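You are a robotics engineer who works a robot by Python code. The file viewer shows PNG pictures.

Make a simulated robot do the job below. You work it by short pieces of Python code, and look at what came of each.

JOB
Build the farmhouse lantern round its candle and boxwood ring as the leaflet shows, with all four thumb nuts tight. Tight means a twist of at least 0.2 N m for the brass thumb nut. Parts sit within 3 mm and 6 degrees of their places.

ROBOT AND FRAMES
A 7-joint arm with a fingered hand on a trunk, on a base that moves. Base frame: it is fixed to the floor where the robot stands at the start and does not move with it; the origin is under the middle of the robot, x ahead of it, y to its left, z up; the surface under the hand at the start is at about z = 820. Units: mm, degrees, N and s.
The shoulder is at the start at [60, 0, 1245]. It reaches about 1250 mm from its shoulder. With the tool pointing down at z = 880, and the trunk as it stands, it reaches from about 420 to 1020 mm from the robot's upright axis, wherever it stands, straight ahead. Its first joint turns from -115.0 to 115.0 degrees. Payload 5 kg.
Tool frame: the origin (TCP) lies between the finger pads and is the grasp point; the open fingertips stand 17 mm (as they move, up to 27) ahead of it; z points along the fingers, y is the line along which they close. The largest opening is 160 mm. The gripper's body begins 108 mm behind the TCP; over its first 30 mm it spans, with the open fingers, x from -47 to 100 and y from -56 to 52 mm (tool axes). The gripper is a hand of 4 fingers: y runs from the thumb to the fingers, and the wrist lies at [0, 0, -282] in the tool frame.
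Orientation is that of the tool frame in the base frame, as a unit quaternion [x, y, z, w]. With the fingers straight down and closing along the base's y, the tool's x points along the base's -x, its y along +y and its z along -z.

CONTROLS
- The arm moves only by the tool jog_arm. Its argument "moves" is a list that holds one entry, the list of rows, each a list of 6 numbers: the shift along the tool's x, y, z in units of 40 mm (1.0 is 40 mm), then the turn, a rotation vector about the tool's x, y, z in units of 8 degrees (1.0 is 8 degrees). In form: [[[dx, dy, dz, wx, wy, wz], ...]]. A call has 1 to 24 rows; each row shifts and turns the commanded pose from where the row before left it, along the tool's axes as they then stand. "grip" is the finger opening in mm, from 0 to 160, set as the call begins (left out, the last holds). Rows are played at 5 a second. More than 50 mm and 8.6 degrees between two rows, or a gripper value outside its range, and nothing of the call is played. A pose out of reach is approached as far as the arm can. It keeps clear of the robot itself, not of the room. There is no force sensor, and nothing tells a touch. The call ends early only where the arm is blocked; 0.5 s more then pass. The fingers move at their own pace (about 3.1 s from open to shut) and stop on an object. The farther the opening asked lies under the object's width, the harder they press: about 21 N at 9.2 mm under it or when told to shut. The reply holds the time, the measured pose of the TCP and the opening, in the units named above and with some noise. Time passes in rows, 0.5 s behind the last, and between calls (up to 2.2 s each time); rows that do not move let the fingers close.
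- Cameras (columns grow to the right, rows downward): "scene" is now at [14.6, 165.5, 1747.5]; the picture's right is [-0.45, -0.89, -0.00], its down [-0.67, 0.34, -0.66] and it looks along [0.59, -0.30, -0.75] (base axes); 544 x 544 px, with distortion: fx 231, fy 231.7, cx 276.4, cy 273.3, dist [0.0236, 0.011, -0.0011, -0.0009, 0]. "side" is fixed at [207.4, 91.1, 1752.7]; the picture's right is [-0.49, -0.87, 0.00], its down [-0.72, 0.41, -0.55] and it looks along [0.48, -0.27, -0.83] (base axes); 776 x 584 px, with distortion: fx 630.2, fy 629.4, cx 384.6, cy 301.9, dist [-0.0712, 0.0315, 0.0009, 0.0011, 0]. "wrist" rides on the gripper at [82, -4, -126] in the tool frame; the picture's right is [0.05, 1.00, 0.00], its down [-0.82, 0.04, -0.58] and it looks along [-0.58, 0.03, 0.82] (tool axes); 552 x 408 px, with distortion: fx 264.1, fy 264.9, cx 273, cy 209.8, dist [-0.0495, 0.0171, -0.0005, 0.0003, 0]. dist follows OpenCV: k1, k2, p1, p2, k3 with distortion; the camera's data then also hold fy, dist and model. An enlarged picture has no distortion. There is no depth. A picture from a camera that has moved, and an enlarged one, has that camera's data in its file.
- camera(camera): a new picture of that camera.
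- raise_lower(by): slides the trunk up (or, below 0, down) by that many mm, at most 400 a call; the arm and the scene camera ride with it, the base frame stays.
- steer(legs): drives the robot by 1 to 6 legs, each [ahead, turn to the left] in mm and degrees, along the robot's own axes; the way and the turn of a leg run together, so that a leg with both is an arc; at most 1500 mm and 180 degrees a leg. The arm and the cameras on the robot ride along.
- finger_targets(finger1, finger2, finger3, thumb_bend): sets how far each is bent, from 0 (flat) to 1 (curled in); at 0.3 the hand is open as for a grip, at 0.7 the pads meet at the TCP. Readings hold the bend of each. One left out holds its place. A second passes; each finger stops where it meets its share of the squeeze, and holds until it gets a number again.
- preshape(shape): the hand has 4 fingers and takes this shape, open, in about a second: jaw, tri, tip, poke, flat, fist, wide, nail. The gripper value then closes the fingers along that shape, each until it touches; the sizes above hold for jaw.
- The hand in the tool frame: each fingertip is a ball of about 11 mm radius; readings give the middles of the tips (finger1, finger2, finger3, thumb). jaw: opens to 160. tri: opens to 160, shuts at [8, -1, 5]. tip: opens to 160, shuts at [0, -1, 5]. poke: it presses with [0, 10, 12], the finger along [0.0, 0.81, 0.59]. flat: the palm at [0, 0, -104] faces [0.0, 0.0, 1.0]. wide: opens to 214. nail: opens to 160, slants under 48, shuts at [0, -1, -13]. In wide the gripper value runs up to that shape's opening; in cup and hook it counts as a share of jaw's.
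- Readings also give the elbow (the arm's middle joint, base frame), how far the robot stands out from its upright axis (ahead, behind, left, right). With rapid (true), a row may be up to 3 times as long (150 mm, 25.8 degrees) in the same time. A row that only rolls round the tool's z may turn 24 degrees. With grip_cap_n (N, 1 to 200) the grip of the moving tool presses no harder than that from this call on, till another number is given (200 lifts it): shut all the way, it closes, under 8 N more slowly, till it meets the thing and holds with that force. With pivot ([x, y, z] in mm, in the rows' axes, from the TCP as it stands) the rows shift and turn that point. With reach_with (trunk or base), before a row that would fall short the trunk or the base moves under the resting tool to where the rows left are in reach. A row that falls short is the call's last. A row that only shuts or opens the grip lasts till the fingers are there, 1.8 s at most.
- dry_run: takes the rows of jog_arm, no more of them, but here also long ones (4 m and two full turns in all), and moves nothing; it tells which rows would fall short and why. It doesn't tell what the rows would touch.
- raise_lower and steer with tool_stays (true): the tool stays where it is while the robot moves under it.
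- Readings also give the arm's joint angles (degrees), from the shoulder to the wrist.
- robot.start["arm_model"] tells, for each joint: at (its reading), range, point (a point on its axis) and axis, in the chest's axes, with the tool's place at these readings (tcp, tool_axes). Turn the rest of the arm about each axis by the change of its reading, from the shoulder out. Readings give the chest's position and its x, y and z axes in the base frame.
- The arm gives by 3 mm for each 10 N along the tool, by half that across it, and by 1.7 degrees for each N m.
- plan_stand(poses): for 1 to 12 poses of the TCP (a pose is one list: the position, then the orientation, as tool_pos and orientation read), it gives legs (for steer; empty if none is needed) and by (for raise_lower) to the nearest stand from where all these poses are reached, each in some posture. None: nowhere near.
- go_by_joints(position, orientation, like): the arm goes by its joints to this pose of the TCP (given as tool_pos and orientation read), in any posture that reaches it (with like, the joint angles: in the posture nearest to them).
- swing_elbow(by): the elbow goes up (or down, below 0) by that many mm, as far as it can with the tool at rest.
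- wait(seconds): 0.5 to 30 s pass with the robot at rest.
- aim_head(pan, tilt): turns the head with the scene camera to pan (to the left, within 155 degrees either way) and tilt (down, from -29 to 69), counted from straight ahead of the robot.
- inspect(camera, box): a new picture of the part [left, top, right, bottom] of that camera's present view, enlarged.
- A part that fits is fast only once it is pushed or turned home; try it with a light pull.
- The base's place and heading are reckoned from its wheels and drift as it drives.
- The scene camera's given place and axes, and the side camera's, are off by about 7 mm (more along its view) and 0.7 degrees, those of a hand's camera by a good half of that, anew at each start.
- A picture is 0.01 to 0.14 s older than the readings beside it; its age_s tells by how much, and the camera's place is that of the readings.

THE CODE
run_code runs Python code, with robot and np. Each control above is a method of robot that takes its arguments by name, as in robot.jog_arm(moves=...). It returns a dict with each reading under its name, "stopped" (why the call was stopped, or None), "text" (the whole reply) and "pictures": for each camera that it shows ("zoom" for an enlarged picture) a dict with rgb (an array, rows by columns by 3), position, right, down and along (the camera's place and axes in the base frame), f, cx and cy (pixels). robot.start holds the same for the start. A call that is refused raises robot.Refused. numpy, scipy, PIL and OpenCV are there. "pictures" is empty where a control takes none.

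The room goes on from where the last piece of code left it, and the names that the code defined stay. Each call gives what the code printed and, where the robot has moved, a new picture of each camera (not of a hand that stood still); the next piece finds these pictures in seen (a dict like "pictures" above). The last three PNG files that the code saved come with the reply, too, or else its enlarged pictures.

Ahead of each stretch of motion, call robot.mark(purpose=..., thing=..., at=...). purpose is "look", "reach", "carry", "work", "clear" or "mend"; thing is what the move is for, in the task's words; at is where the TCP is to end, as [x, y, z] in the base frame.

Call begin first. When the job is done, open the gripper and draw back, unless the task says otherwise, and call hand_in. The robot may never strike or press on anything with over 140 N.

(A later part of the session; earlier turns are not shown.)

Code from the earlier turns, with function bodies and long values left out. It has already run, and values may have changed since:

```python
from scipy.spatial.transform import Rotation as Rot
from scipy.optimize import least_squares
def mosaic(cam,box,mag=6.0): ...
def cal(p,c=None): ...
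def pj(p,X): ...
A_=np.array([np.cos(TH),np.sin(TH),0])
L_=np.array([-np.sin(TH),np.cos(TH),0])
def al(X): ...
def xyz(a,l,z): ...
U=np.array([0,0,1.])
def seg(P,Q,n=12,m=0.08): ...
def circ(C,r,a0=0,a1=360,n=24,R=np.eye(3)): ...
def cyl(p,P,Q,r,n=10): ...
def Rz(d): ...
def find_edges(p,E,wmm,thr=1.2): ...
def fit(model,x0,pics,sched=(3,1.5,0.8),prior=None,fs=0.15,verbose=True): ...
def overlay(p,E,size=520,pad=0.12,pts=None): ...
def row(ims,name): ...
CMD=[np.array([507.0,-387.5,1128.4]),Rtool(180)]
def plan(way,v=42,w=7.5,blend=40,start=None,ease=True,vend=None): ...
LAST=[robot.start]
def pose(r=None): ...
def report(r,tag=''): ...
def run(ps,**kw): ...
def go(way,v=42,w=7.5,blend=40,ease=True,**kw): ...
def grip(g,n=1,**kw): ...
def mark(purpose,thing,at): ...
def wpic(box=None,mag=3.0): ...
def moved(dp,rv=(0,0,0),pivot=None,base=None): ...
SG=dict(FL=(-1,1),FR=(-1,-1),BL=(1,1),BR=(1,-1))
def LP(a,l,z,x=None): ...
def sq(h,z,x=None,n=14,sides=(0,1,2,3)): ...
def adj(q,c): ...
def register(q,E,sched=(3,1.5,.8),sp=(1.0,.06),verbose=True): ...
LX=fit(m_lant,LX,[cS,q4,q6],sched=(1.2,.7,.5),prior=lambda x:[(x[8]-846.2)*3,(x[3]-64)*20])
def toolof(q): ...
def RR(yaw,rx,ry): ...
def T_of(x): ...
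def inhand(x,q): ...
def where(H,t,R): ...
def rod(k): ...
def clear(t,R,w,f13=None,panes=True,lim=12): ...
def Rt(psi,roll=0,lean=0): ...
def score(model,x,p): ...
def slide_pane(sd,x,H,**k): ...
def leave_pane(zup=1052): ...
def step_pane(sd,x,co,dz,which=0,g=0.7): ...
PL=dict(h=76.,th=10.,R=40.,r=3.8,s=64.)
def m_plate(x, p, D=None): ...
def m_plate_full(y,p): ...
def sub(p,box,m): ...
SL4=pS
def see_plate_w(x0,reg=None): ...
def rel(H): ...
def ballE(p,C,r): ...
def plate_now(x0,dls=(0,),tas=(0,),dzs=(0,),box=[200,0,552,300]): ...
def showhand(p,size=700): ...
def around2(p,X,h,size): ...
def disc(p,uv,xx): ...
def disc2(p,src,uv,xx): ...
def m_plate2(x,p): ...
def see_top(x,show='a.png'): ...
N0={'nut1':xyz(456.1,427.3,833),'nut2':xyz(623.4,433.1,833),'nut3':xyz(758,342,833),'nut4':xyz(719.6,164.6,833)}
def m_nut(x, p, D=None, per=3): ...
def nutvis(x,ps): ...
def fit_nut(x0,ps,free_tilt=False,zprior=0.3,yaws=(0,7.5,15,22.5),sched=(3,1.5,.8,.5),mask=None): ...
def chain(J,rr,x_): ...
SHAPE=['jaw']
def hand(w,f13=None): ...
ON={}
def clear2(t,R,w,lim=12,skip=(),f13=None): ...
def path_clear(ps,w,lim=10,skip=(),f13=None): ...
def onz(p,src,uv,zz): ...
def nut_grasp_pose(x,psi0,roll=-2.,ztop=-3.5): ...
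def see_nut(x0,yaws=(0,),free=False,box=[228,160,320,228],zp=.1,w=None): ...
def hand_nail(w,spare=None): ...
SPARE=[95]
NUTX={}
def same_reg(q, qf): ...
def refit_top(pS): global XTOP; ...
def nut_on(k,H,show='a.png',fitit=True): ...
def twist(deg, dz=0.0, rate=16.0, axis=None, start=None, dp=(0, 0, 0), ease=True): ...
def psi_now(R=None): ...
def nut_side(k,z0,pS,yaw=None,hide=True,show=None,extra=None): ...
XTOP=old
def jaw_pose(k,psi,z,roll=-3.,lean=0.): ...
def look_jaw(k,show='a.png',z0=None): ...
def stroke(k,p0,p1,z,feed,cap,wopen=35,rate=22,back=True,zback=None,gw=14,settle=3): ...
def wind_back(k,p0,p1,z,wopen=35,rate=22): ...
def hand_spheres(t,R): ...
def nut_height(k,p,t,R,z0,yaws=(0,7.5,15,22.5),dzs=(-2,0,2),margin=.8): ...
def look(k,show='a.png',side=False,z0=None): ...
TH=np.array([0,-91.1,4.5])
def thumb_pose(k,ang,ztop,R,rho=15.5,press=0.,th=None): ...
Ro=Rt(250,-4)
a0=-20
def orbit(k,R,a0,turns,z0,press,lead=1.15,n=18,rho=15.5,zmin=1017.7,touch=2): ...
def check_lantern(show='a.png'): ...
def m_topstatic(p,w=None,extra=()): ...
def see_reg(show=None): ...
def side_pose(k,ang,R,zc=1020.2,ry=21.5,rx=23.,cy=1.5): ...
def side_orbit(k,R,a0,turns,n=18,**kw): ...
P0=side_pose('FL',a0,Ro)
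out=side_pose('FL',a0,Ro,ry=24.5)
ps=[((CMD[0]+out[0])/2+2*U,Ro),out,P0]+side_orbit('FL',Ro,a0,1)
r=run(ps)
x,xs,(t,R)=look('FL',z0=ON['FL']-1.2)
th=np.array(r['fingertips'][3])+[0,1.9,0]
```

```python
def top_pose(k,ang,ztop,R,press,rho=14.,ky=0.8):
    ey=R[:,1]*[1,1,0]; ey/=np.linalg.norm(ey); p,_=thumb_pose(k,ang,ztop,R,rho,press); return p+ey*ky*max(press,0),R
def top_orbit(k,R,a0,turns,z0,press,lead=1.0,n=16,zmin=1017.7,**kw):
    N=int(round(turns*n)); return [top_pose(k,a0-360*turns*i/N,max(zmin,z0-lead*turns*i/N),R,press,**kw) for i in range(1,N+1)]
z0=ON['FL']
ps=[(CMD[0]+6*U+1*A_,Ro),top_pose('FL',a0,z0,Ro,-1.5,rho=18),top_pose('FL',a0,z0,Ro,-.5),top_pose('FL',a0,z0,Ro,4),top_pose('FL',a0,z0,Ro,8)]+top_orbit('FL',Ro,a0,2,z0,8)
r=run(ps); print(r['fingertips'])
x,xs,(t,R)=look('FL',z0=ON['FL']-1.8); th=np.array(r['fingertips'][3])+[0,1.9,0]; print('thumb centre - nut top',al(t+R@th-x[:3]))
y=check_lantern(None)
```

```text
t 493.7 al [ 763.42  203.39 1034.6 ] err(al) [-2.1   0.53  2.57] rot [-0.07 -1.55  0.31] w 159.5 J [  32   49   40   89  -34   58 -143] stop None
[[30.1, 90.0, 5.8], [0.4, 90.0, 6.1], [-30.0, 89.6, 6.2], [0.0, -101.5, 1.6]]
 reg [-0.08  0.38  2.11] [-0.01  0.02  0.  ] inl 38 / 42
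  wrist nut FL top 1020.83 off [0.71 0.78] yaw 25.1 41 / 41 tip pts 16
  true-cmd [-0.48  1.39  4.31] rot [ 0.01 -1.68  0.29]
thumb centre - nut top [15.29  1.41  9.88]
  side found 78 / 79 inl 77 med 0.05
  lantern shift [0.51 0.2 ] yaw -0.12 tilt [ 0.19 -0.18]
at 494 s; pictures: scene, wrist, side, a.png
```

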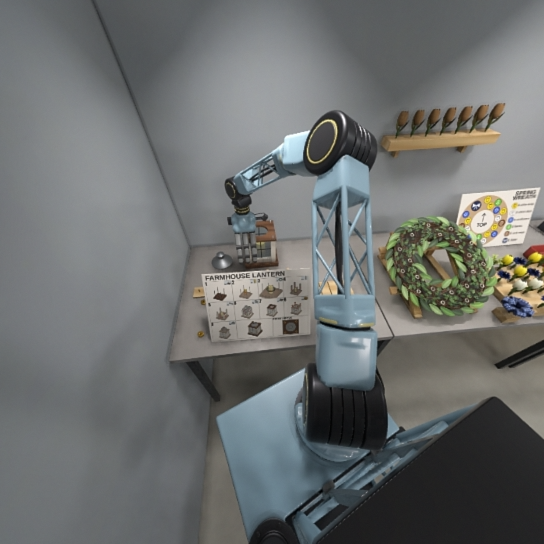

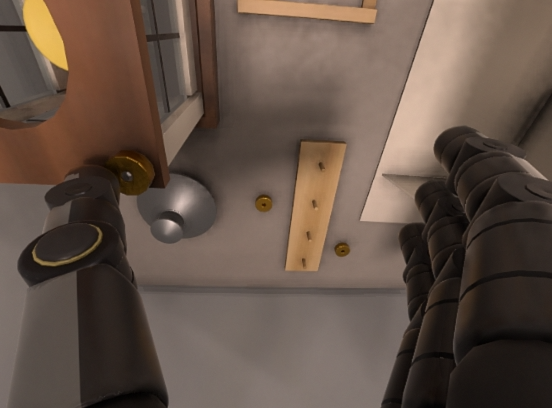

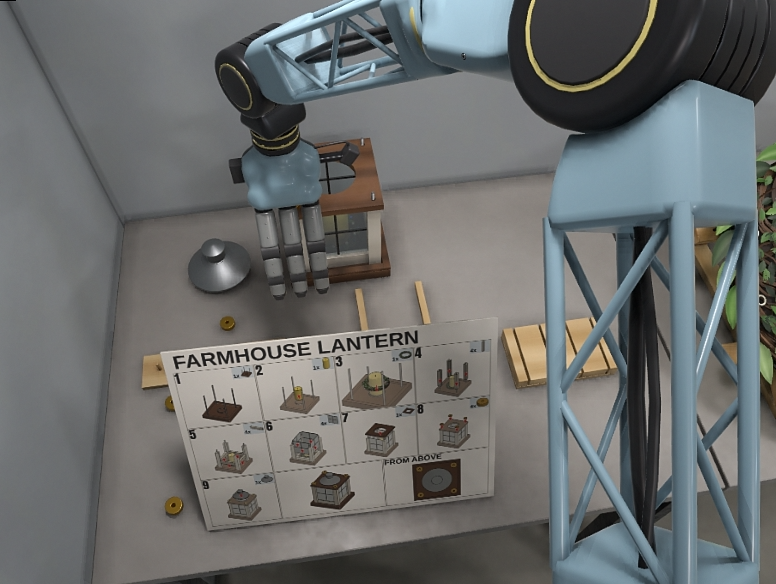

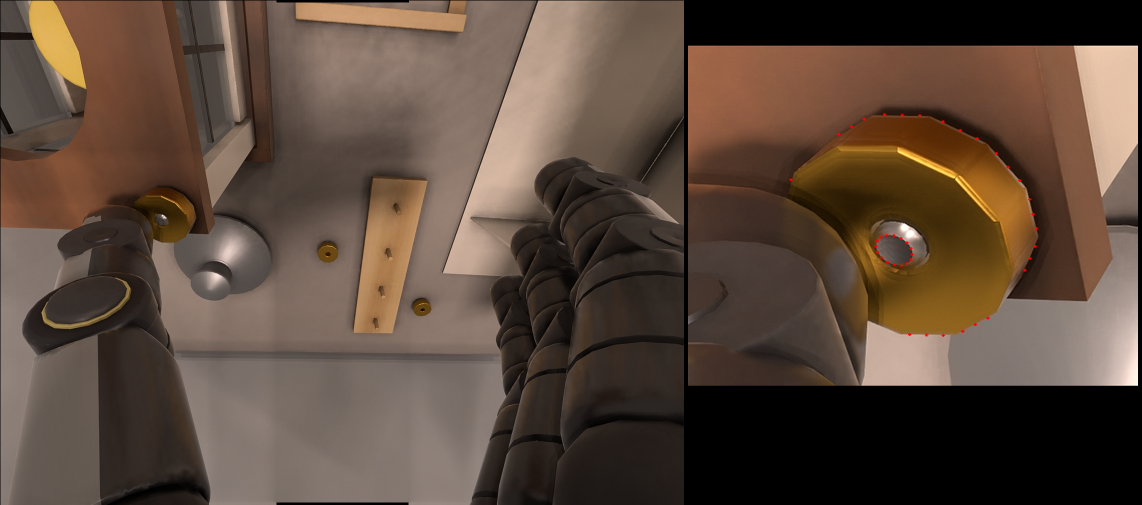

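```python
ON['FL']=x[2]; NUTX['FL']=x
psi=x[3]+15+90; psi+=30*np.round((190-psi)/30); print(psi)
Pj,Rj=jaw_pose('FL',psi,1027.6)
p1=top_pose('FL',a0,ON['FL'],Ro,0)[0]
run(plan([(p1,Ro),(p1+5*U,Ro)],v=5,blend=2,ease=False))
ps=plan([(Pj+20*U,Rj),(Pj,Rj)],v=[8,6],w=6,blend=[4,0]); print(len(ps),path_clear(ps,lambda i:max(36,160-10*(i-1)),6))
r=run(ps,grip=36); print(r['fingertips'])
x,xs,(t,R)=look('FL',side=True); print('nut in hand',R.T@(x[:3]-t))
```

```text
190.0511323144028
 t 495.2 al [ 770.5   204.19 1046.4 ] err(al) [-1.41  1.21 -0.63] rot [-0.2  -0.09 -0.2 ] w 159.0 J [  32   49   40   86  -33   61 -144] stop None
16 {'lantern': 3.6, 'nutFL': 4.5}
 t 498.8 al [ 847.54  203.02 1028.2 ] err(al) [-1.4  -0.52  0.64] rot [ 0.   -0.02 -0.41] w 37.0 J [ 24  53  26  74 -21  59 -95] stop None
[[30.1, 28.6, 5.7], [-0.6, 28.6, 6.6], [-30.5, 29.1, 6.5], [-0.5, -30.3, 4.1]]
 reg [0.24 0.31 1.58] [-0.09  0.22 -0.04] inl 106 / 137
  wrist nut FL top 1020.74 off [0.5  0.54] yaw 24.6 67 / 68 tip pts 16
  true-cmd [-1.11 -0.23 -0.09] rot [ 0.03  0.12 -0.43]
  side nut FL top 1021.0 off [0.14 0.09] yaw 26.4 64 / 68 tip pts 16
nut in hand [-1.78  0.39  6.76]
at 499 s; pictures: scene, wrist, side, a.png
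```

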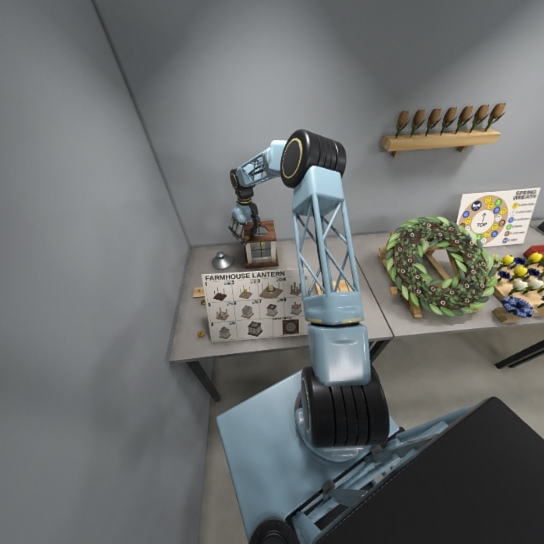

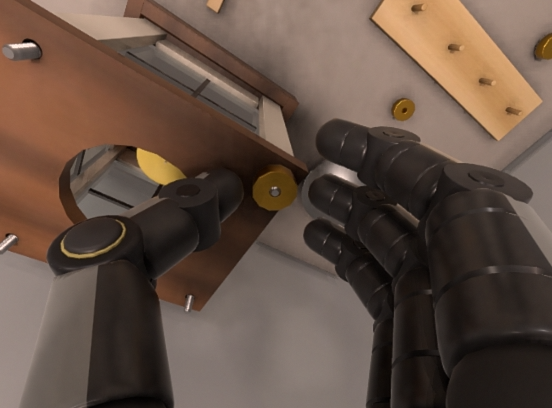

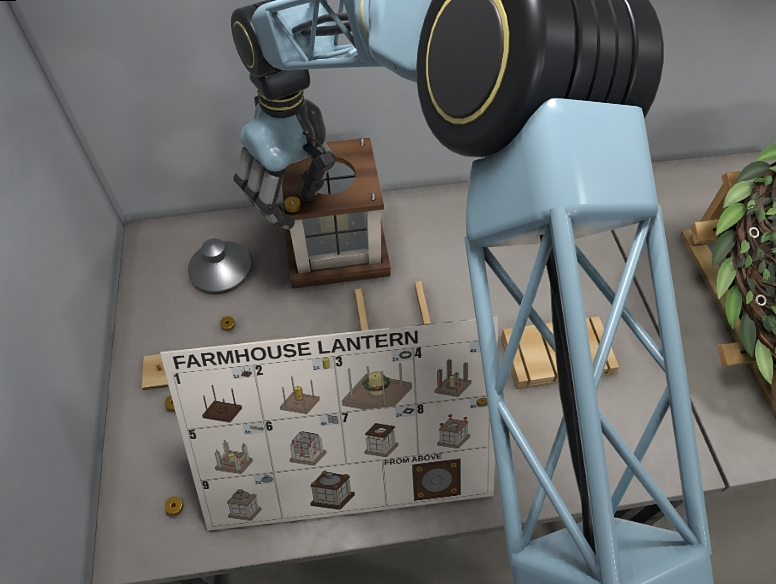

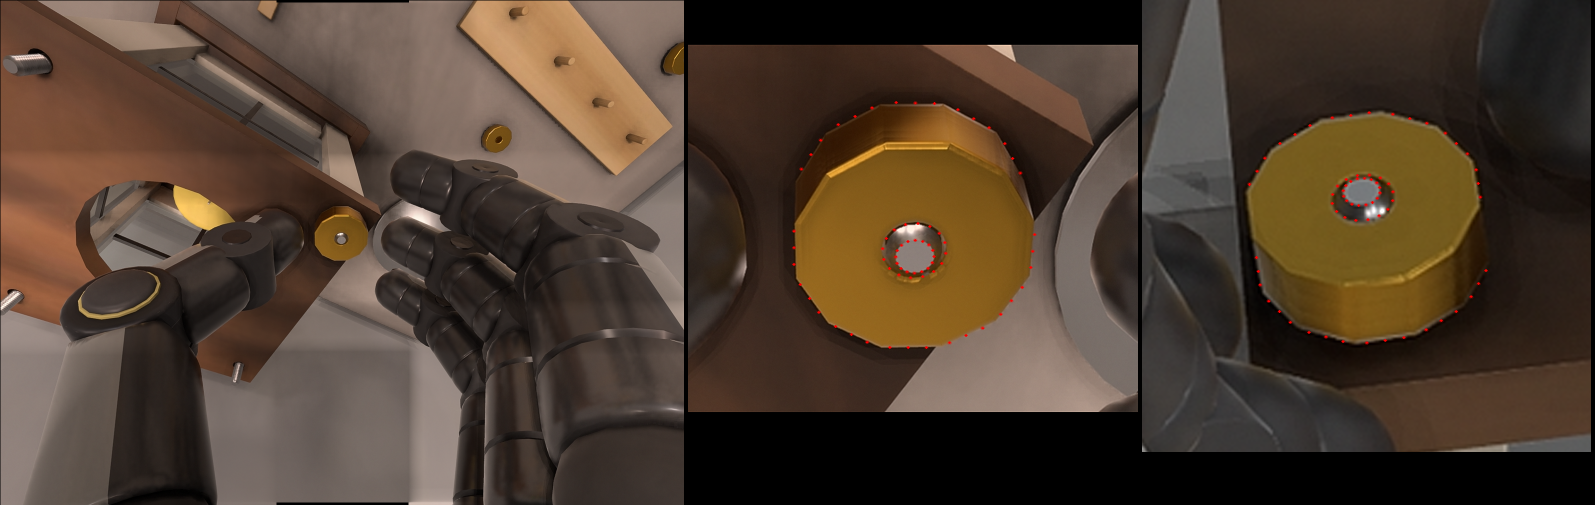

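```python
CMD[0]=CMD[0]+(-1.3*A_-0.4*L_+0*U)
def yawlag(qf):
    t,R=toolof(qf); return np.degrees(Rot.from_matrix(R@CMD[1].T).as_rotvec())[2]
P0,R0=jaw_pose('FL',psi,1027.2); mark('work','thumb nut',P0)
ps=[(CMD[0]+(P0-CMD[0])*f,R0) for f in (.5,1,1,1,1,1)]
r=run(ps,grip=10,grip_cap_n=200); print(r['fingertips'])
x,xs,(t,R)=look('FL',None,side=True); print('nut in hand',R.T@(x[:3]-t))
r=run(twist(25,-.1,7,axis=rod('FL'))); print(r['fingertips'])
x,xs,(t,R)=look('FL',side=True); print('nut in hand',R.T@(x[:3]-t))
```

```text
t 501.1 al [ 850.15  202.63 1025.9 ] err(al) [ 1.21 -0.91 -1.26] rot [ 0.   -0.02 -0.52] w 15.4 J [ 24  53  26  74 -21  59 -95] stop None
[[30.4, 10.1, 4.3], [0.0, 20.7, 7.0], [-29.9, 11.3, 4.1], [-0.6, -20.2, 4.2]]
 reg [0.04 0.31 1.09] [-0.05  0.12  0.  ] inl 104 / 140
  wrist nut FL top 1020.77 off [0.52 0.74] yaw 25.9 51 / 54 tip pts 16
  true-cmd [ 0.99 -1.51  0.23] rot [ 0.03  0.1  -0.57]
  side nut FL top 1020.89 off [0.14 0.1 ] yaw 26.7 41 / 45 tip pts 16
nut in hand [-0.74  2.72  6.77]
 t 502.6 al [ 849.43  202.56 1026.6 ] err(al) [ 0.86 -0.85 -0.46] rot [-0.23 -0.   -0.22] w 15.5 J [ 21  51  21  75 -16  56 -74] stop None
[[31.2, 11.6, 4.9], [0.0, 20.7, 7.0], [-29.2, 12.1, 4.1], [-0.6, -20.2, 4.2]]
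 reg [ 0.48 -1.54  1.47] [0.69 0.18 0.8 ] inl 99 / 126
  wrist nut FL top 1020.84 off [0.72 0.37] yaw 15.5 52 / 55 tip pts 16
  true-cmd [-0.   -1.56  1.39] rot [0.35 0.16 0.71]
  side nut FL top 1020.9 off [0.18 0.1 ] yaw 14.8 43 / 48 tip pts 16
nut in hand [-0.98  2.29  7.75]
at 503 s; pictures: scene, wrist, side, a.png
```

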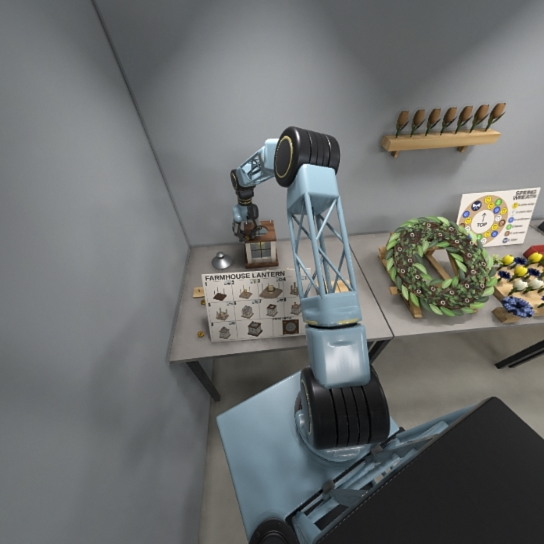

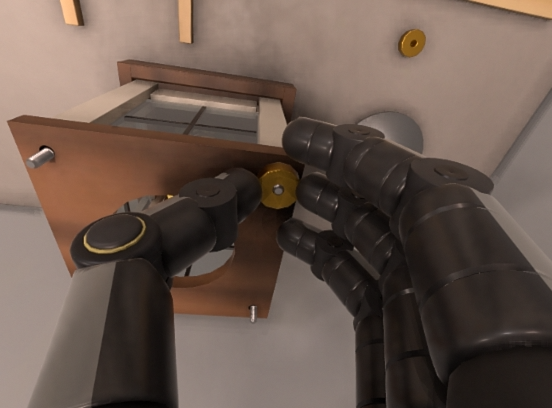

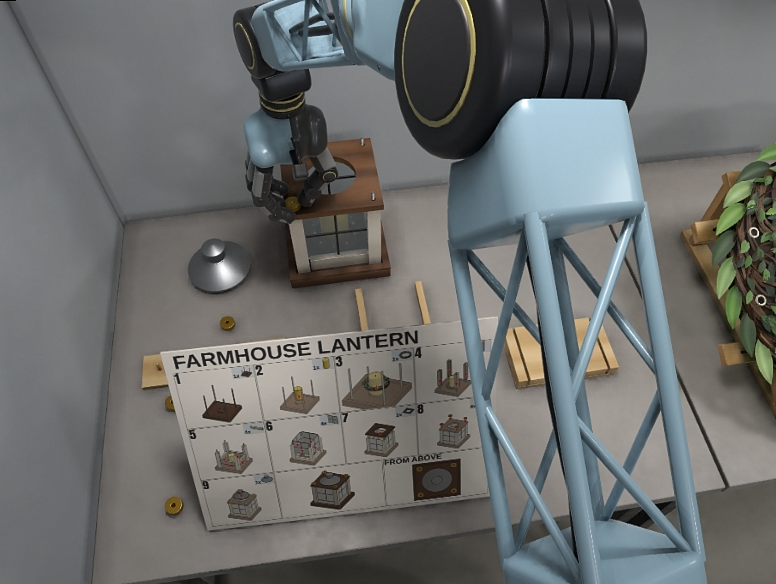

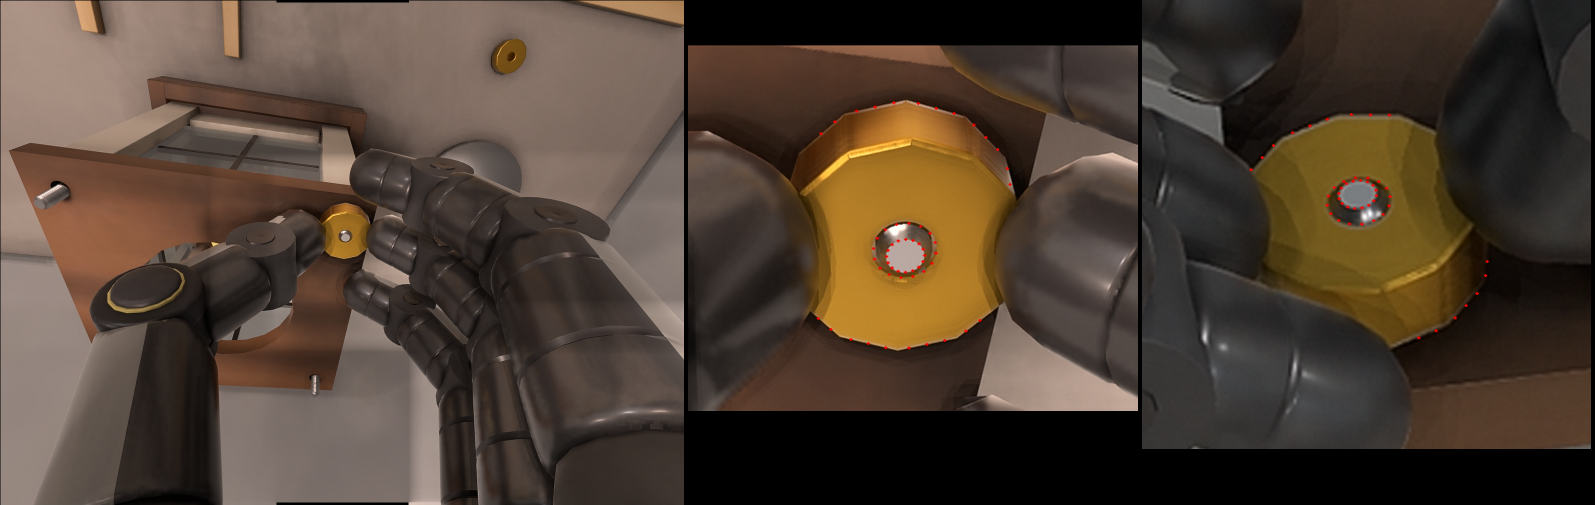

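```python
pS=cal(mosaic('side',[265,128,395,295],6)); t,R=pose(); C,r_=hand_spheres(t,R); o=pS['position']
def vis_side(E,pS=pS):
    t,R=pose(); C,r_=hand_spheres(t,R); o=pS['position']
    d=E[:,:3]-o; d/=np.linalg.norm(d,axis=1)[:,None]; s_=(C-o)@d.T
    return ~(np.sqrt(np.maximum(((C-o)**2).sum(1)[:,None]-s_**2,0))<r_[:,None]+4).any(0)
def fit_rigid(E,pS):
    c0=LP(0,0,821.3)
    def mod(y,p):
        D=Rz(y[2]); return np.c_[(E[:,:3]-c0)@D.T+c0+np.r_[y[:2],0],E[:,3:]@D.T]
    y=fit(mod,np.zeros(3),[pS],sched=(2,1,.5),verbose=False); return y,mod(y,pS),score(mod,y,pS),len(E)
def lantern_state(pS):
    h=LX[6]; Eb=np.vstack([sq(h,LX[5],n=30,sides=(0,)),seg(LP(-h,-h,LX[5]),LP(20,-h,LX[5]),14),seg(LP(-h,h,LX[5]),LP(20,h,LX[5]),14)]); yb,Eb,n,m=fit_rigid(Eb[vis_side(Eb,pS)],pS); print('  base',al(np.r_[yb[:2],0])[:2],yb[2].round(2),n,m)
    E1=m_plate2(XTOP,pS); v=vis_side(E1,pS); v[96:136]=False; yt,Et,n,m=fit_rigid(E1[v],pS); print('  top ',al(np.r_[yt[:2],0])[:2],yt[2].round(2),n,m); return yb,yt,np.vstack([Eb,Et])
yb,yt,E=lantern_state(pS); print('ref (before the plate):'); 
h=LX[6]; Eb=np.vstack([sq(h,LX[5],n=30,sides=(0,)),seg(LP(-h,-h,LX[5]),LP(20,-h,LX[5]),14),seg(LP(-h,h,LX[5]),LP(20,h,LX[5]),14)]); y0_,_,n,m=fit_rigid(Eb,SL4); print(al(np.r_[y0_[:2],0])[:2],y0_[2].round(2),n,m)
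qf=see_reg(); row([overlay(pS,E,750,.05),overlay(qf,qf['E'],800,.02)],'a.png')
```

```text
base [0.1  0.15] -0.03 58 58
  top  [-0.44 -0.5 ] -0.36 73 74
ref (before the plate):
[-0.02  0.17] 0.07 57 58
 reg [ 0.66 -1.23  1.42] [0.63 0.19 0.75] inl 95 / 130
at 503 s; pictures: a.png
```

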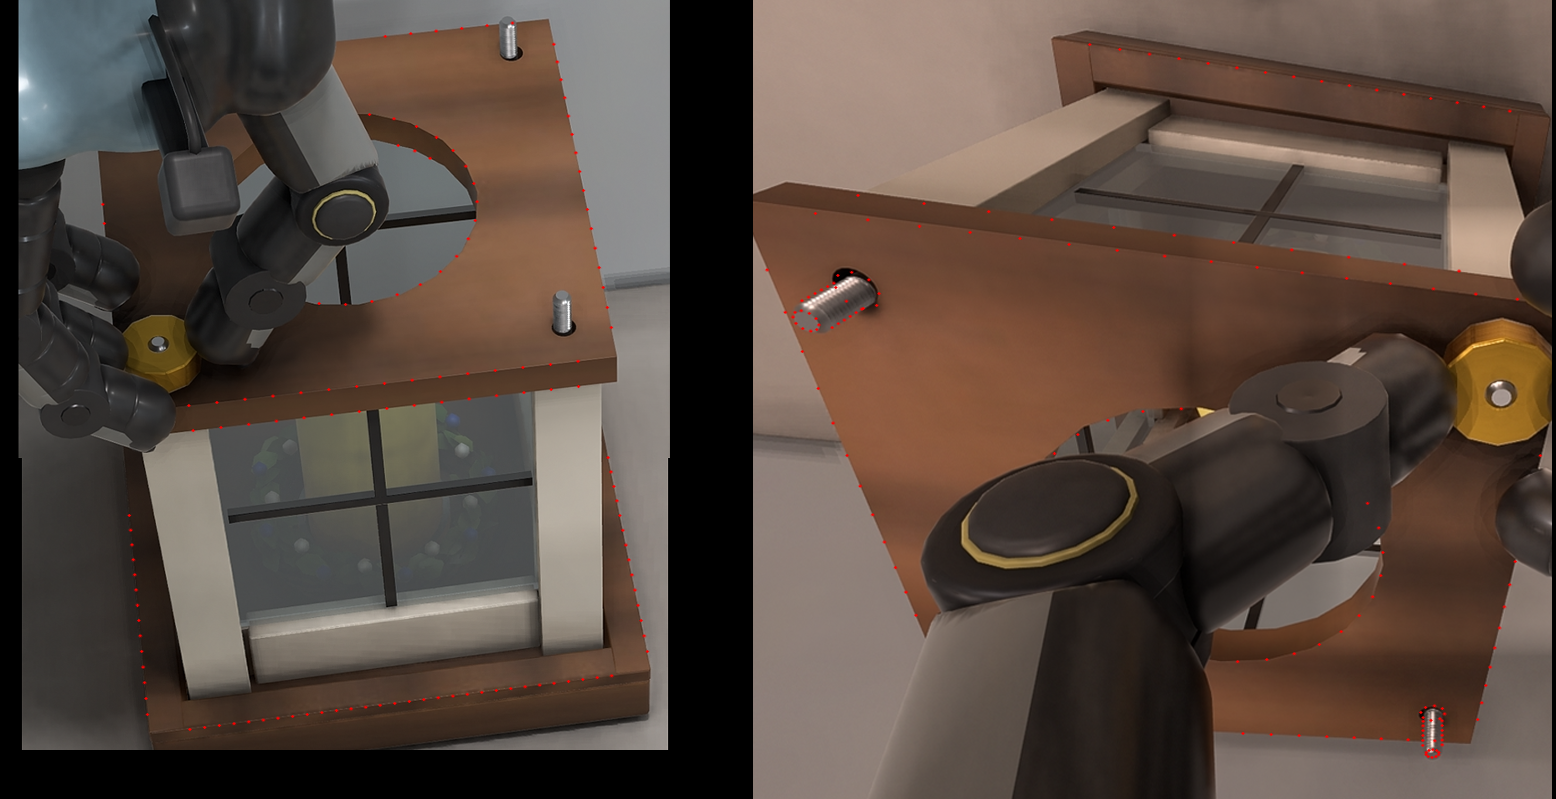

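```python
def update_top(yt):
    global XTOP
    c0=LP(0,0,821.3); XTOP=np.r_[Rz(yt[2])@(XTOP[:3]-c0)+c0+np.r_[yt[:2],0],XTOP[3]+yt[2],0,0]
update_top(yt)
def see_reg(show=None,sp=(1.2,.1)):
    qf=cal(wpic([0,0,552,408],2.5)); E=m_topstatic(qf); qf=register(qf,E,sched=(3,1.5,.8,.5),sp=sp,verbose=False); qf['E']=E; return qf
def twist_state(k,side=True):
    qf=see_reg(); t,R=toolof(qf); e=np.degrees(Rot.from_matrix(R@CMD[1].T).as_rotvec()); er=np.degrees(Rot.from_matrix(pose()[1]@CMD[1].T).as_rotvec())
    import io,contextlib
    with contextlib.redirect_stdout(io.StringIO()):
        pw=cal(dict(seen['wrist'],cam='wrist')); q=same_reg(cal(wpic([230,153,322,221],6)),qf); x,E=nut_height(k,q,t,R,ON[k],dzs=(0,))
    n=score(lambda x,p:qf['E'],None,qf)
    print('  psi',psi_now().round(1),'nut yaw',(x[3]%30).round(1),'top',x[2].round(2),'flat offset',((x[3]+15+90-psi_now(R)+15)%30-15).round(1),'| yaw lag cam',e[2].round(2),'read',er[2].round(2),'inl',n,'/',len(qf['E']),'tips',LAST[0]['fingertips'][1],LAST[0]['fingertips'][3]); return x,e[2],qf
x,e,qf=twist_state('FL')
for i in range(3):
    r=run(twist(10,0,7,axis=rod('FL'),ease=False)); x,e,qf=twist_state('FL')
```

```text
psi 165.1 nut yaw 17.0 top 1020.78 flat offset -13.6 | yaw lag cam 0.54 read -0.22 inl 120 / 149 tips [0.0, 20.7, 7.0] [-0.6, -20.2, 4.2]
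 t 503.3 al [ 849.07  202.1  1026.3 ] err(al) [ 0.66 -1.3  -0.76] rot [ 0.07 -0.14 -0.12] w 15.8 J [ 20  51  19  76 -14  55 -65] stop None
  psi 155.1 nut yaw 6.8 top 1020.73 flat offset -13.8 | yaw lag cam 0.51 read -0.12 inl 118 / 144 tips [0.0, 20.7, 7.0] [-0.3, -19.7, 3.1]
 t 504.0 al [ 848.59  201.38 1027.2 ] err(al) [ 0.35 -2.04  0.14] rot [-0.22 -0.15  0.25] w 15.9 J [ 19  50  16  76 -12  54 -56] stop None
  psi 145.1 nut yaw 2.3 top 1020.74 flat offset -8.3 | yaw lag cam 0.58 read 0.25 inl 112 / 146 tips [0.0, 20.7, 7.0] [-0.3, -19.7, 3.1]
 t 504.7 al [ 847.99  200.72 1026.8 ] err(al) [-0.11 -2.76 -0.26] rot [-0.49 -0.22  0.12] w 16.1 J [ 17  50  13  77 -10  53 -47] stop None
  psi 135.1 nut yaw 28.8 top 1020.73 flat offset -1.9 | yaw lag cam 0.61 read 0.12 inl 108 / 142 tips [-0.5, 22.2, 7.1] [-0.3, -19.7, 3.1]
at 505 s; pictures: scene, wrist, side, 2055_zoom.png, 2056_zoom.png, 2057_zoom.png
```

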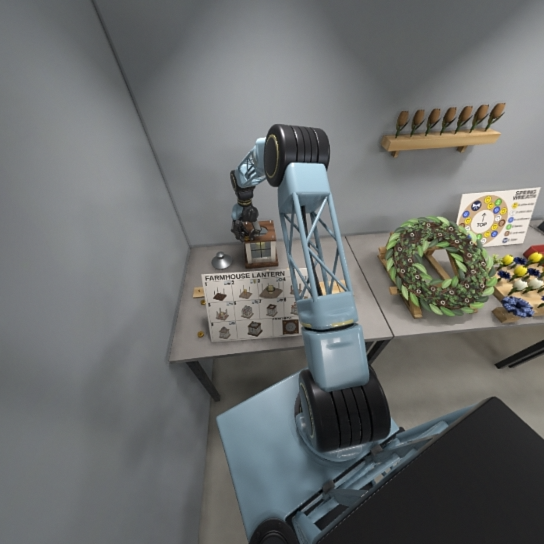

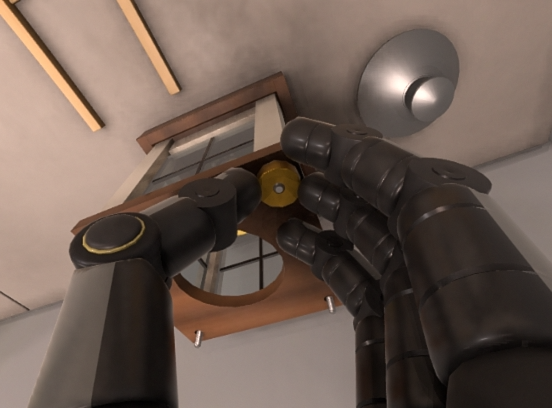

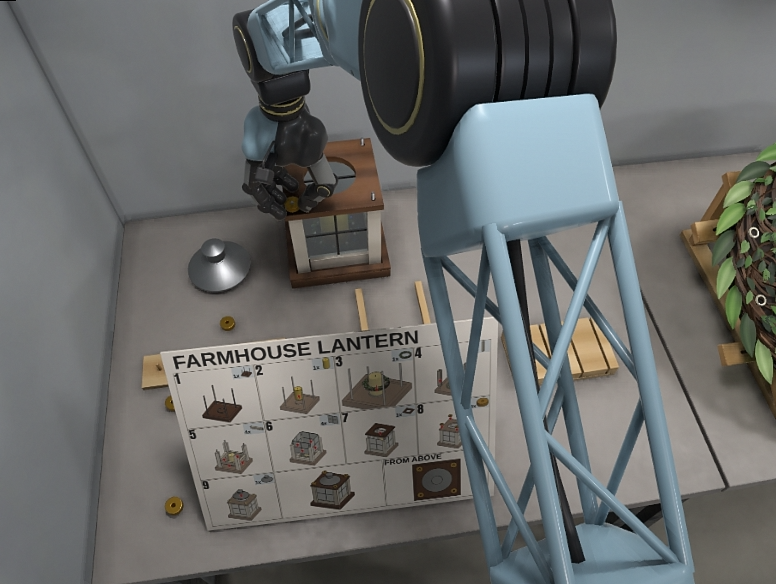

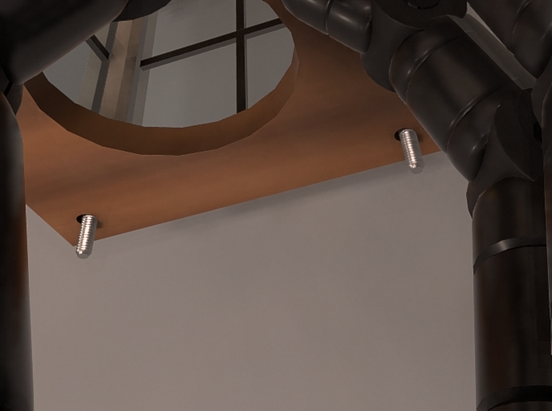

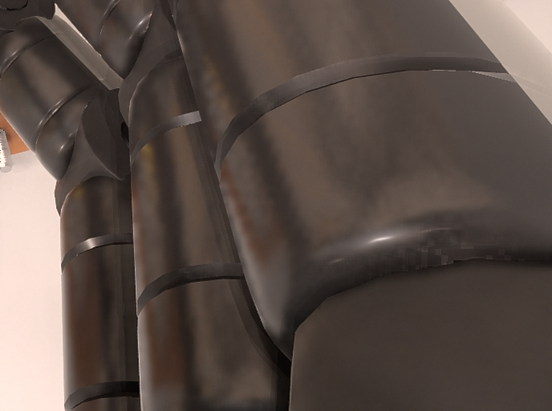

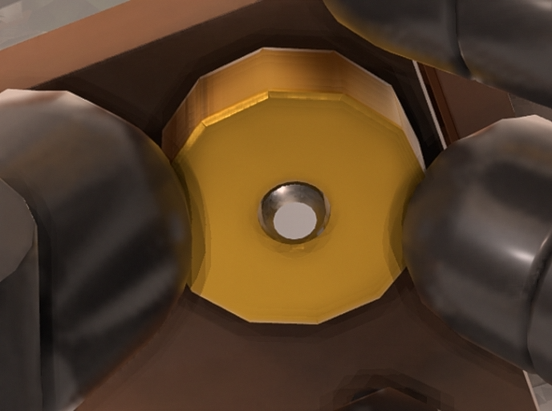

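```python
def rel_motion(qa,qb):
    """camera motion from picture qa to qb, by the same model edges in both"""
    E=qa['E']; ta,na,oka,mm=find_edges(qa,E,1.0); ra=((pj(qa,E[:,:3])-ta)*na).sum(1)*mm
    b=dict(qb)
    for k in ('position','right','down','along'): b[k]=qa[k]
    c=np.zeros(6)
    for w in (3,1.5,.8):
        tb,nb,okb,mb=find_edges(adj(b,c),E,w); ok=oka&okb&(abs(ra)<.6)
        c=least_squares(lambda c:np.r_[(((pj(adj(b,c),E[:,:3])-tb)*nb).sum(1)*mb-ra)[ok],c[:3]*.02,c[3:]*.05],c,loss='cauchy',f_scale=max(.08,w/8)).x
    res=(((pj(adj(b,c),E[:,:3])-tb)*nb).sum(1)*mb-ra)[ok]
    t0,R0=toolof(qa); t1,R1=toolof(adj(b,c)); rv=np.degrees(Rot.from_matrix(R1@R0.T).as_rotvec())
    print('  moved',al(t1-t0),'turned',al(rv),'n',ok.sum(),'med',np.median(abs(res)).round(3)); return rv[2]
qa=qf; r=grip(34,2)
xb,e,qb=twist_state('FL'); dy=rel_motion(qa,qb); print('twist about',abs(dy)/1.7,'N m')
```

```text
t 506.4 al [ 848.06  204.72 1026.9 ] err(al) [-0.03  1.24 -0.16] rot [-0.48 -0.1  -0.24] w 36.1 J [ 17  50  13  77 -10  53 -47] stop None
   tips [[30.2, 27.0, 5.6], [-0.3, 27.6, 6.1], [-30.4, 27.2, 6.1], [-0.7, -31.2, 3.9]] bend [0.62, 0.61, 0.62, 0.6]
  psi 135.1 nut yaw 0.9 top 1020.71 flat offset 1.1 | yaw lag cam -0.16 read -0.24 inl 102 / 144 tips [-0.3, 27.6, 6.1] [-0.7, -31.2, 3.9]
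  moved [-0.99  2.7  -0.51] turned [-0.02  0.06 -0.75] n 111 med 0.044
twist about 0.4439151255644834 N m
at 506 s; pictures: scene, wrist, side, 2067_zoom.png, 2068_zoom.png, 2069_zoom.png
```

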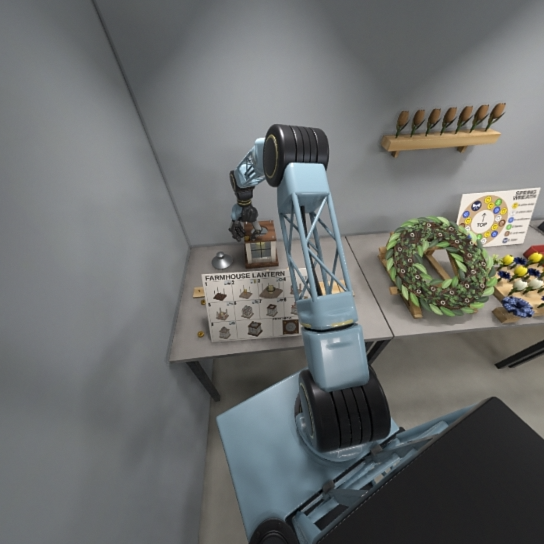

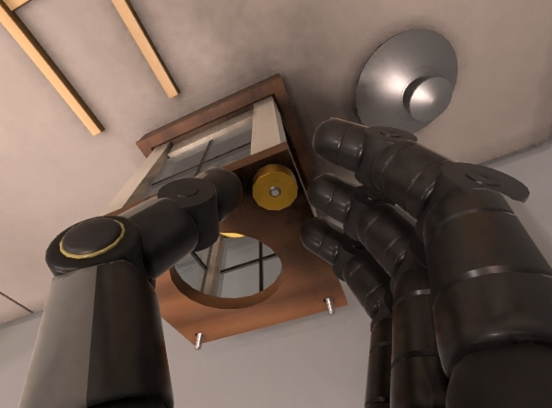

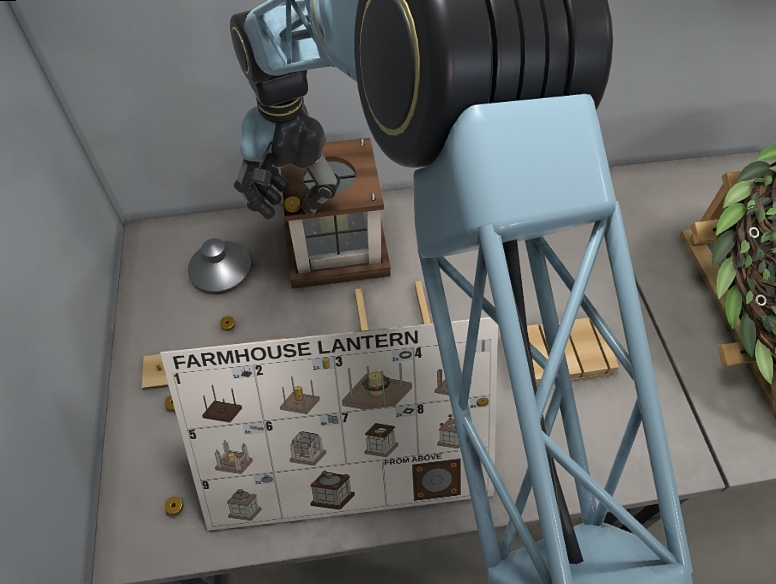

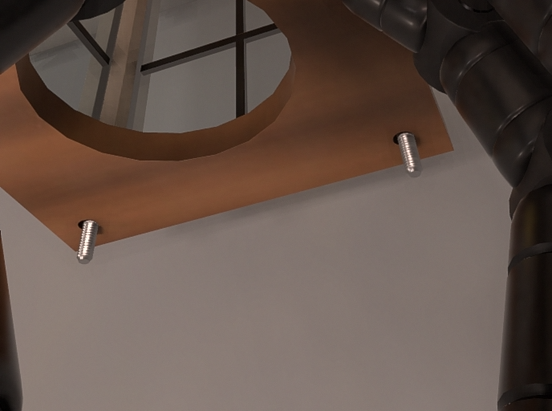

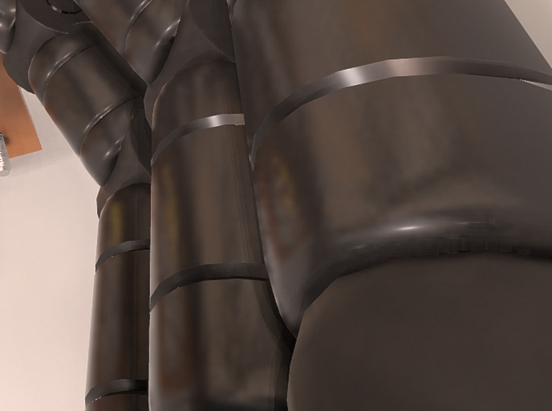

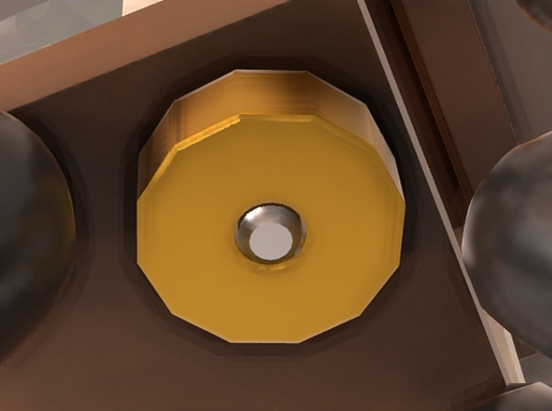

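```python
ON['FL']=1020.8; NUTX['FL']=xb; TIGHT={'FL':0.44}
def jaw_pose(k,psi,z,roll=-3.,lean=0.,yc=1.8):
    R=Rt(psi,roll,lean); return np.r_[rod(k)[:2],z-5]-R@[0,yc,5.0],R
for k in ('BL','BR'):
  for shape,w,zz in (('jaw',35,1027.5),('jaw',17,1027.5),('nail',15,1020.6)):
    for lean in (0,3):
        SHAPE[0]=shape; SPARE[0]=125; out=[]
        for psi in range(110,225,8):
            t,R=jaw_pose(k,psi,zz,-3 if shape=='jaw' else -2,lean,1.8 if shape=='jaw' else 0); out.append((psi,clear(t,R,w,lim=99)['backwall']))
        print(k,shape,w,lean,out)
  break
SHAPE[0]='jaw'
for k in ('BL','BR','FR'):
    for psi in (170,180,190,200,220,250):
        R=Rt(psi,-4); ps=[top_pose(k,a,1020.8,R,7) for a in range(0,360,30)]; print(k,psi,path_clear([(t+5*U,R) for t,R in ps],160,15,skip=('rod'+k,'lantern')))
```

```text
BL jaw 35 0 [(110, -8.2), (118, -5.3), (126, -1.3), (134, 3.9), (142, 7.4), (150, 5.6), (158, 4.7), (166, 2.8), (174, 1.4), (182, 1.1), (190, -1.3), (198, -4.5), (206, -6.6), (214, -7.5), (222, -7.2)]
BL jaw 35 3 [(110, -6.2), (118, -3.0), (126, 1.3), (134, 6.6), (142, 13.0), (150, 13.4), (158, 12.6), (166, 10.8), (174, 9.4), (182, 9.0), (190, 5.2), (198, 1.8), (206, -0.7), (214, -2.6), (222, -5.4)]
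BL jaw 17 0 [(110, -4.4), (118, -2.1), (126, 1.4), (134, 6.0), (142, 7.4), (150, 5.6), (158, 4.7), (166, 2.8), (174, 1.4), (182, 1.1), (190, -1.3), (198, -4.5), (206, -6.6), (214, -7.5), (222, -7.2)]
BL jaw 17 3 [(110, -2.5), (118, 0.1), (126, 3.9), (134, 8.7), (142, 14.4), (150, 13.4), (158, 12.6), (166, 10.8), (174, 9.4), (182, 9.0), (190, 5.2), (198, 1.8), (206, -0.7), (214, -2.6), (222, -3.3)]
BL nail 15 0 [(110, -57.8), (118, -48.5), (126, -37.1), (134, -23.8), (142, -8.9), (150, 4.9), (158, 4.6), (166, 3.3), (174, 2.6), (182, 3.0), (190, 1.0), (198, -1.6), (206, -3.2), (214, -3.7), (222, -3.4)]
BL nail 15 3 [(110, -57.0), (118, -47.5), (126, -36.0), (134, -22.6), (142, -7.7), (150, 8.5), (158, 12.5), (166, 11.3), (174, 10.5), (182, 10.7), (190, 7.3), (198, 4.3), (206, 2.2), (214, 1.1), (222, -1.8)]
BL 170 {'backwall': 5.5}
BL 180 {}
BL 190 {}
BL 200 {}
BL 220 {}
BL 250 {}
BR 170 {'backwall': 5.1}
BR 180 {}
BR 190 {'nutFL': 7.6, 'rodFL': 6.9}
BR 200 {'rodFL': 6.5, 'nutFL': 7.6}
BR 220 {'rodFL': 7.2, 'nutFL': 7.6}
BR 250 {}
FR 170 {}
FR 180 {}
FR 190 {}
FR 200 {}
FR 220 {}
FR 250 {}
at 506 s; pictures: none, as the robot has not moved
```

```python
for k in N0: N0[k][2]=833.6
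def leave_nut(k,shape='nail',zup=1048):
    top=np.r_[CMD[0][:2],zup]; mark('clear','thumb nut',top); run(plan([(top,CMD[1])],v=11)[:-1])
    r=robot.preshape(shape=shape); report(r); SHAPE[0]=shape; SPARE[0]=125
def reach_nut(n,psi0,lean,way,v,blend,hover=26):
    x=N0[n]; psi=x[3]+15+90; psi+=30*np.round((psi0-psi)/30); Rn=Rt(psi,-2,lean); Pn=x[:3]-Rn@[0,.3,-3.7]; print('psi',psi)
    ps=plan(way(Pn,Rn)+[(Pn+hover*U,Rn)],v=v,w=8,blend=blend); c=path_clear(ps,lambda i:max(22,160-10*i),15); print(len(ps),c); assert min(c.values(),default=99)>2
    mark('reach','thumb nut',Pn); r=run(ps,grip=22,grip_cap_n=200); print(r['fingertips'])
    q=cal(wpic([228,145,320,213],6)); t,R=toolof(q); best=None
    for da in (0,-3,3):
        for dl in (0,-3,3):
            xx,nn=fit_nut(x+np.r_[da*A_+dl*L_,0,0,0],[q],zprior=.15)
            if best is None or nn>best[1]: best=(xx,nn)
            if nn[0]>=51: break
        if best[1][0]>=51: break
    x,nn=best; print(al(x[:3]),x[3]%30,nn,'in hand',inhand(x,q)[0]); nutvis(x,[q]); row([overlay(q,m_nut(x,q),450,.6)],'a.png'); return q,x,psi
CMD[0]=CMD[0]+(-0.4*A_+0.6*L_); leave_nut('FL')
q,x,psi=reach_nut('nut3',150,3,lambda Pn,Rn:[(xyz(815,245,1052),Rt(140,-2,1)),(Pn+120*U,Rn)],[18,24,16],[20,40,0])
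```

```text
t 507.5 al [ 846.92  202.67 1043.3 ] err(al) [-0.78 -1.41 -2.08] rot [-0.37 -0.1  -0.24] w 33.2 J [ 17  48  14  77 -10  54 -47] stop None
 t 508.4 al [ 847.05  202.61 1043.5 ] err(al) [-0.65 -1.47 -1.88] rot [-0.37 -0.1  -0.24] w 159.4 J [ 17  48  14  77 -10  54 -47] stop None
psi 151.5255313093718
18 {}
 t 512.4 al [765.51 345.27 855.8 ] err(al) [ 1.24 -0.14 -0.1 ] rot [-0.26 -0.18 -0.22] w 21.7 J [  4  58  12  84 -18  35 -45] stop None
[[31.1, 122.0, -12.9], [-0.1, 21.6, -12.5], [-30.2, 124.6, -15.1], [0.5, -24.6, -14.1]]
[764.62 345.35 832.68] 17.295336343055556 [49] in hand [ 3.52 -0.51 22.32]
at 512 s; pictures: scene, wrist, side, a.png
```

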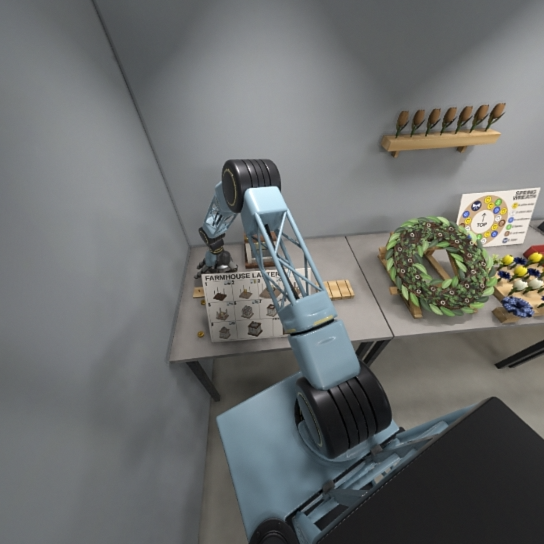

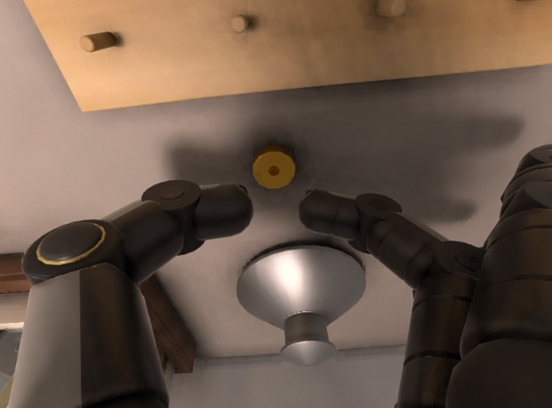

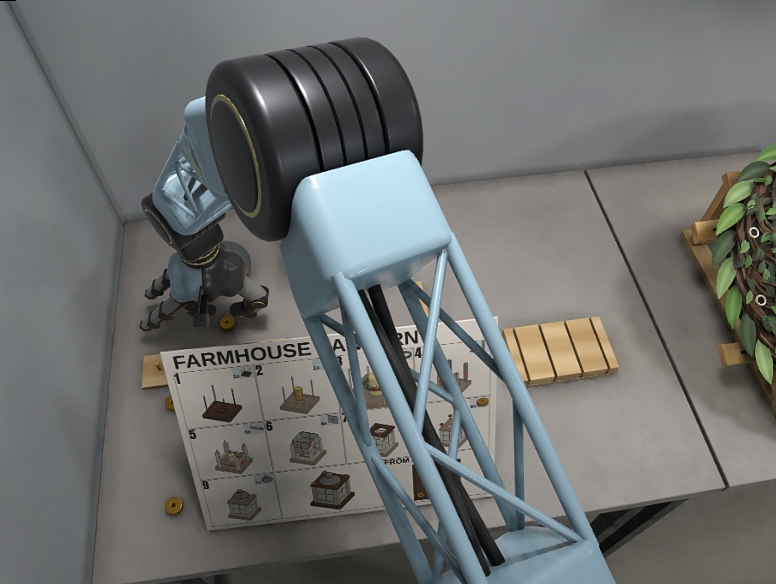

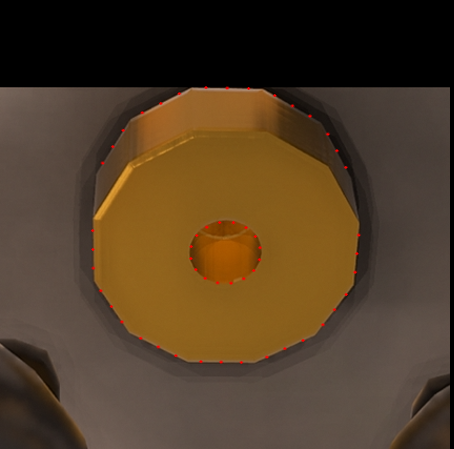

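```python
CW1=cal(wpic([225,230,380,375],4))
def take_nut(n,q,x,psi,lean,dest):
    t,R=toolof(q); psi2=x[3]+105; psi2+=30*np.round((psi-psi2)/30); Rg=Rt(psi2,-2,lean); Pg=x[:3]-Rg@[0,0.3,-3.7]
    tgt=(CMD[0]+Pg-t,Rg@R.T@CMD[1]); r=go([(tgt[0]+11*U,tgt[1]),tgt],v=[9,4],w=4,blend=3)
    q,x,H=see_nut(x); d=H[0]-[0,.3,-3.7]
    assert abs(d[0])<1.6 and abs(d[1])<2 and abs(d[2])<1.5, 'off'
    mark('carry','thumb nut',dest); grip(8,1,grip_cap_n=8); grip(8,2)
    r=go([moved(10*U)],v=6); print(r['fingertips'],r['gripper_width'])
    q,x,H2=see_nut(where(H,*pose()),free=True); print('  axis in tool',np.degrees(H2[1][:2,2])); row([overlay(q,q['E'],500,.8)],'a.png'); N0.pop(n); return H,H2
H0,Hn=take_nut('nut3',q,x,psi,3,rod('BR'))
```

```text
t 514.4 al [764.12 345.27 828.3 ] err(al) [ 1.92 -0.36 -1.4 ] rot [-0.36 -0.28 -0.14] w 21.7 J [  4  61  12  84 -19  33 -46] stop None
  nut [763.8  345.67 834.41] yaw 17.3 tilt [-0. -0.] [49] / 51 in hand [-0.66  0.3  -4.58]
 t 515.7 al [764.08 345.36 828.4 ] err(al) [ 1.88 -0.27 -1.3 ] rot [-0.36 -0.28 -0.14] w 15.8 J [  4  61  12  84 -19  33 -46] stop None
   tips [[29.3, 107.9, -2.2], [0.5, 17.9, -11.7], [-30.0, 110.3, -2.8], [-0.7, -22.4, -13.7]] bend [0.16, 0.71, 0.14, 0.56]
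 t 516.8 al [764.11 345.58 828.5 ] err(al) [ 1.9  -0.04 -1.2 ] rot [-0.   -0.35 -0.27] w 15.9 J [  4  61  12  84 -19  33 -46] stop None
   tips [[29.9, 101.3, 1.7], [0.5, 17.9, -11.7], [-30.1, 98.8, 3.3], [-0.7, -22.4, -13.7]] bend [0.22, 0.71, 0.23, 0.56]
 t 518.0 al [763.16 346.08 838.6 ] err(al) [ 0.96  0.45 -1.1 ] rot [-0.   -0.35 -0.27] w 15.9 J [  5  60  12  84 -18  34 -46] stop None
[[30.1, 94.9, 3.9], [0.5, 17.9, -11.7], [-29.9, 96.1, 3.0], [-0.7, -22.4, -13.7]] 15.9
  nut [765.36 345.82 841.39] yaw 19.3 tilt [ 1.19 -0.88] [40] / 41 in hand [-0.63  0.24 -4.07]
  axis in tool [-2.38  1.06]
at 518 s; pictures: scene, wrist, side, a.png
```

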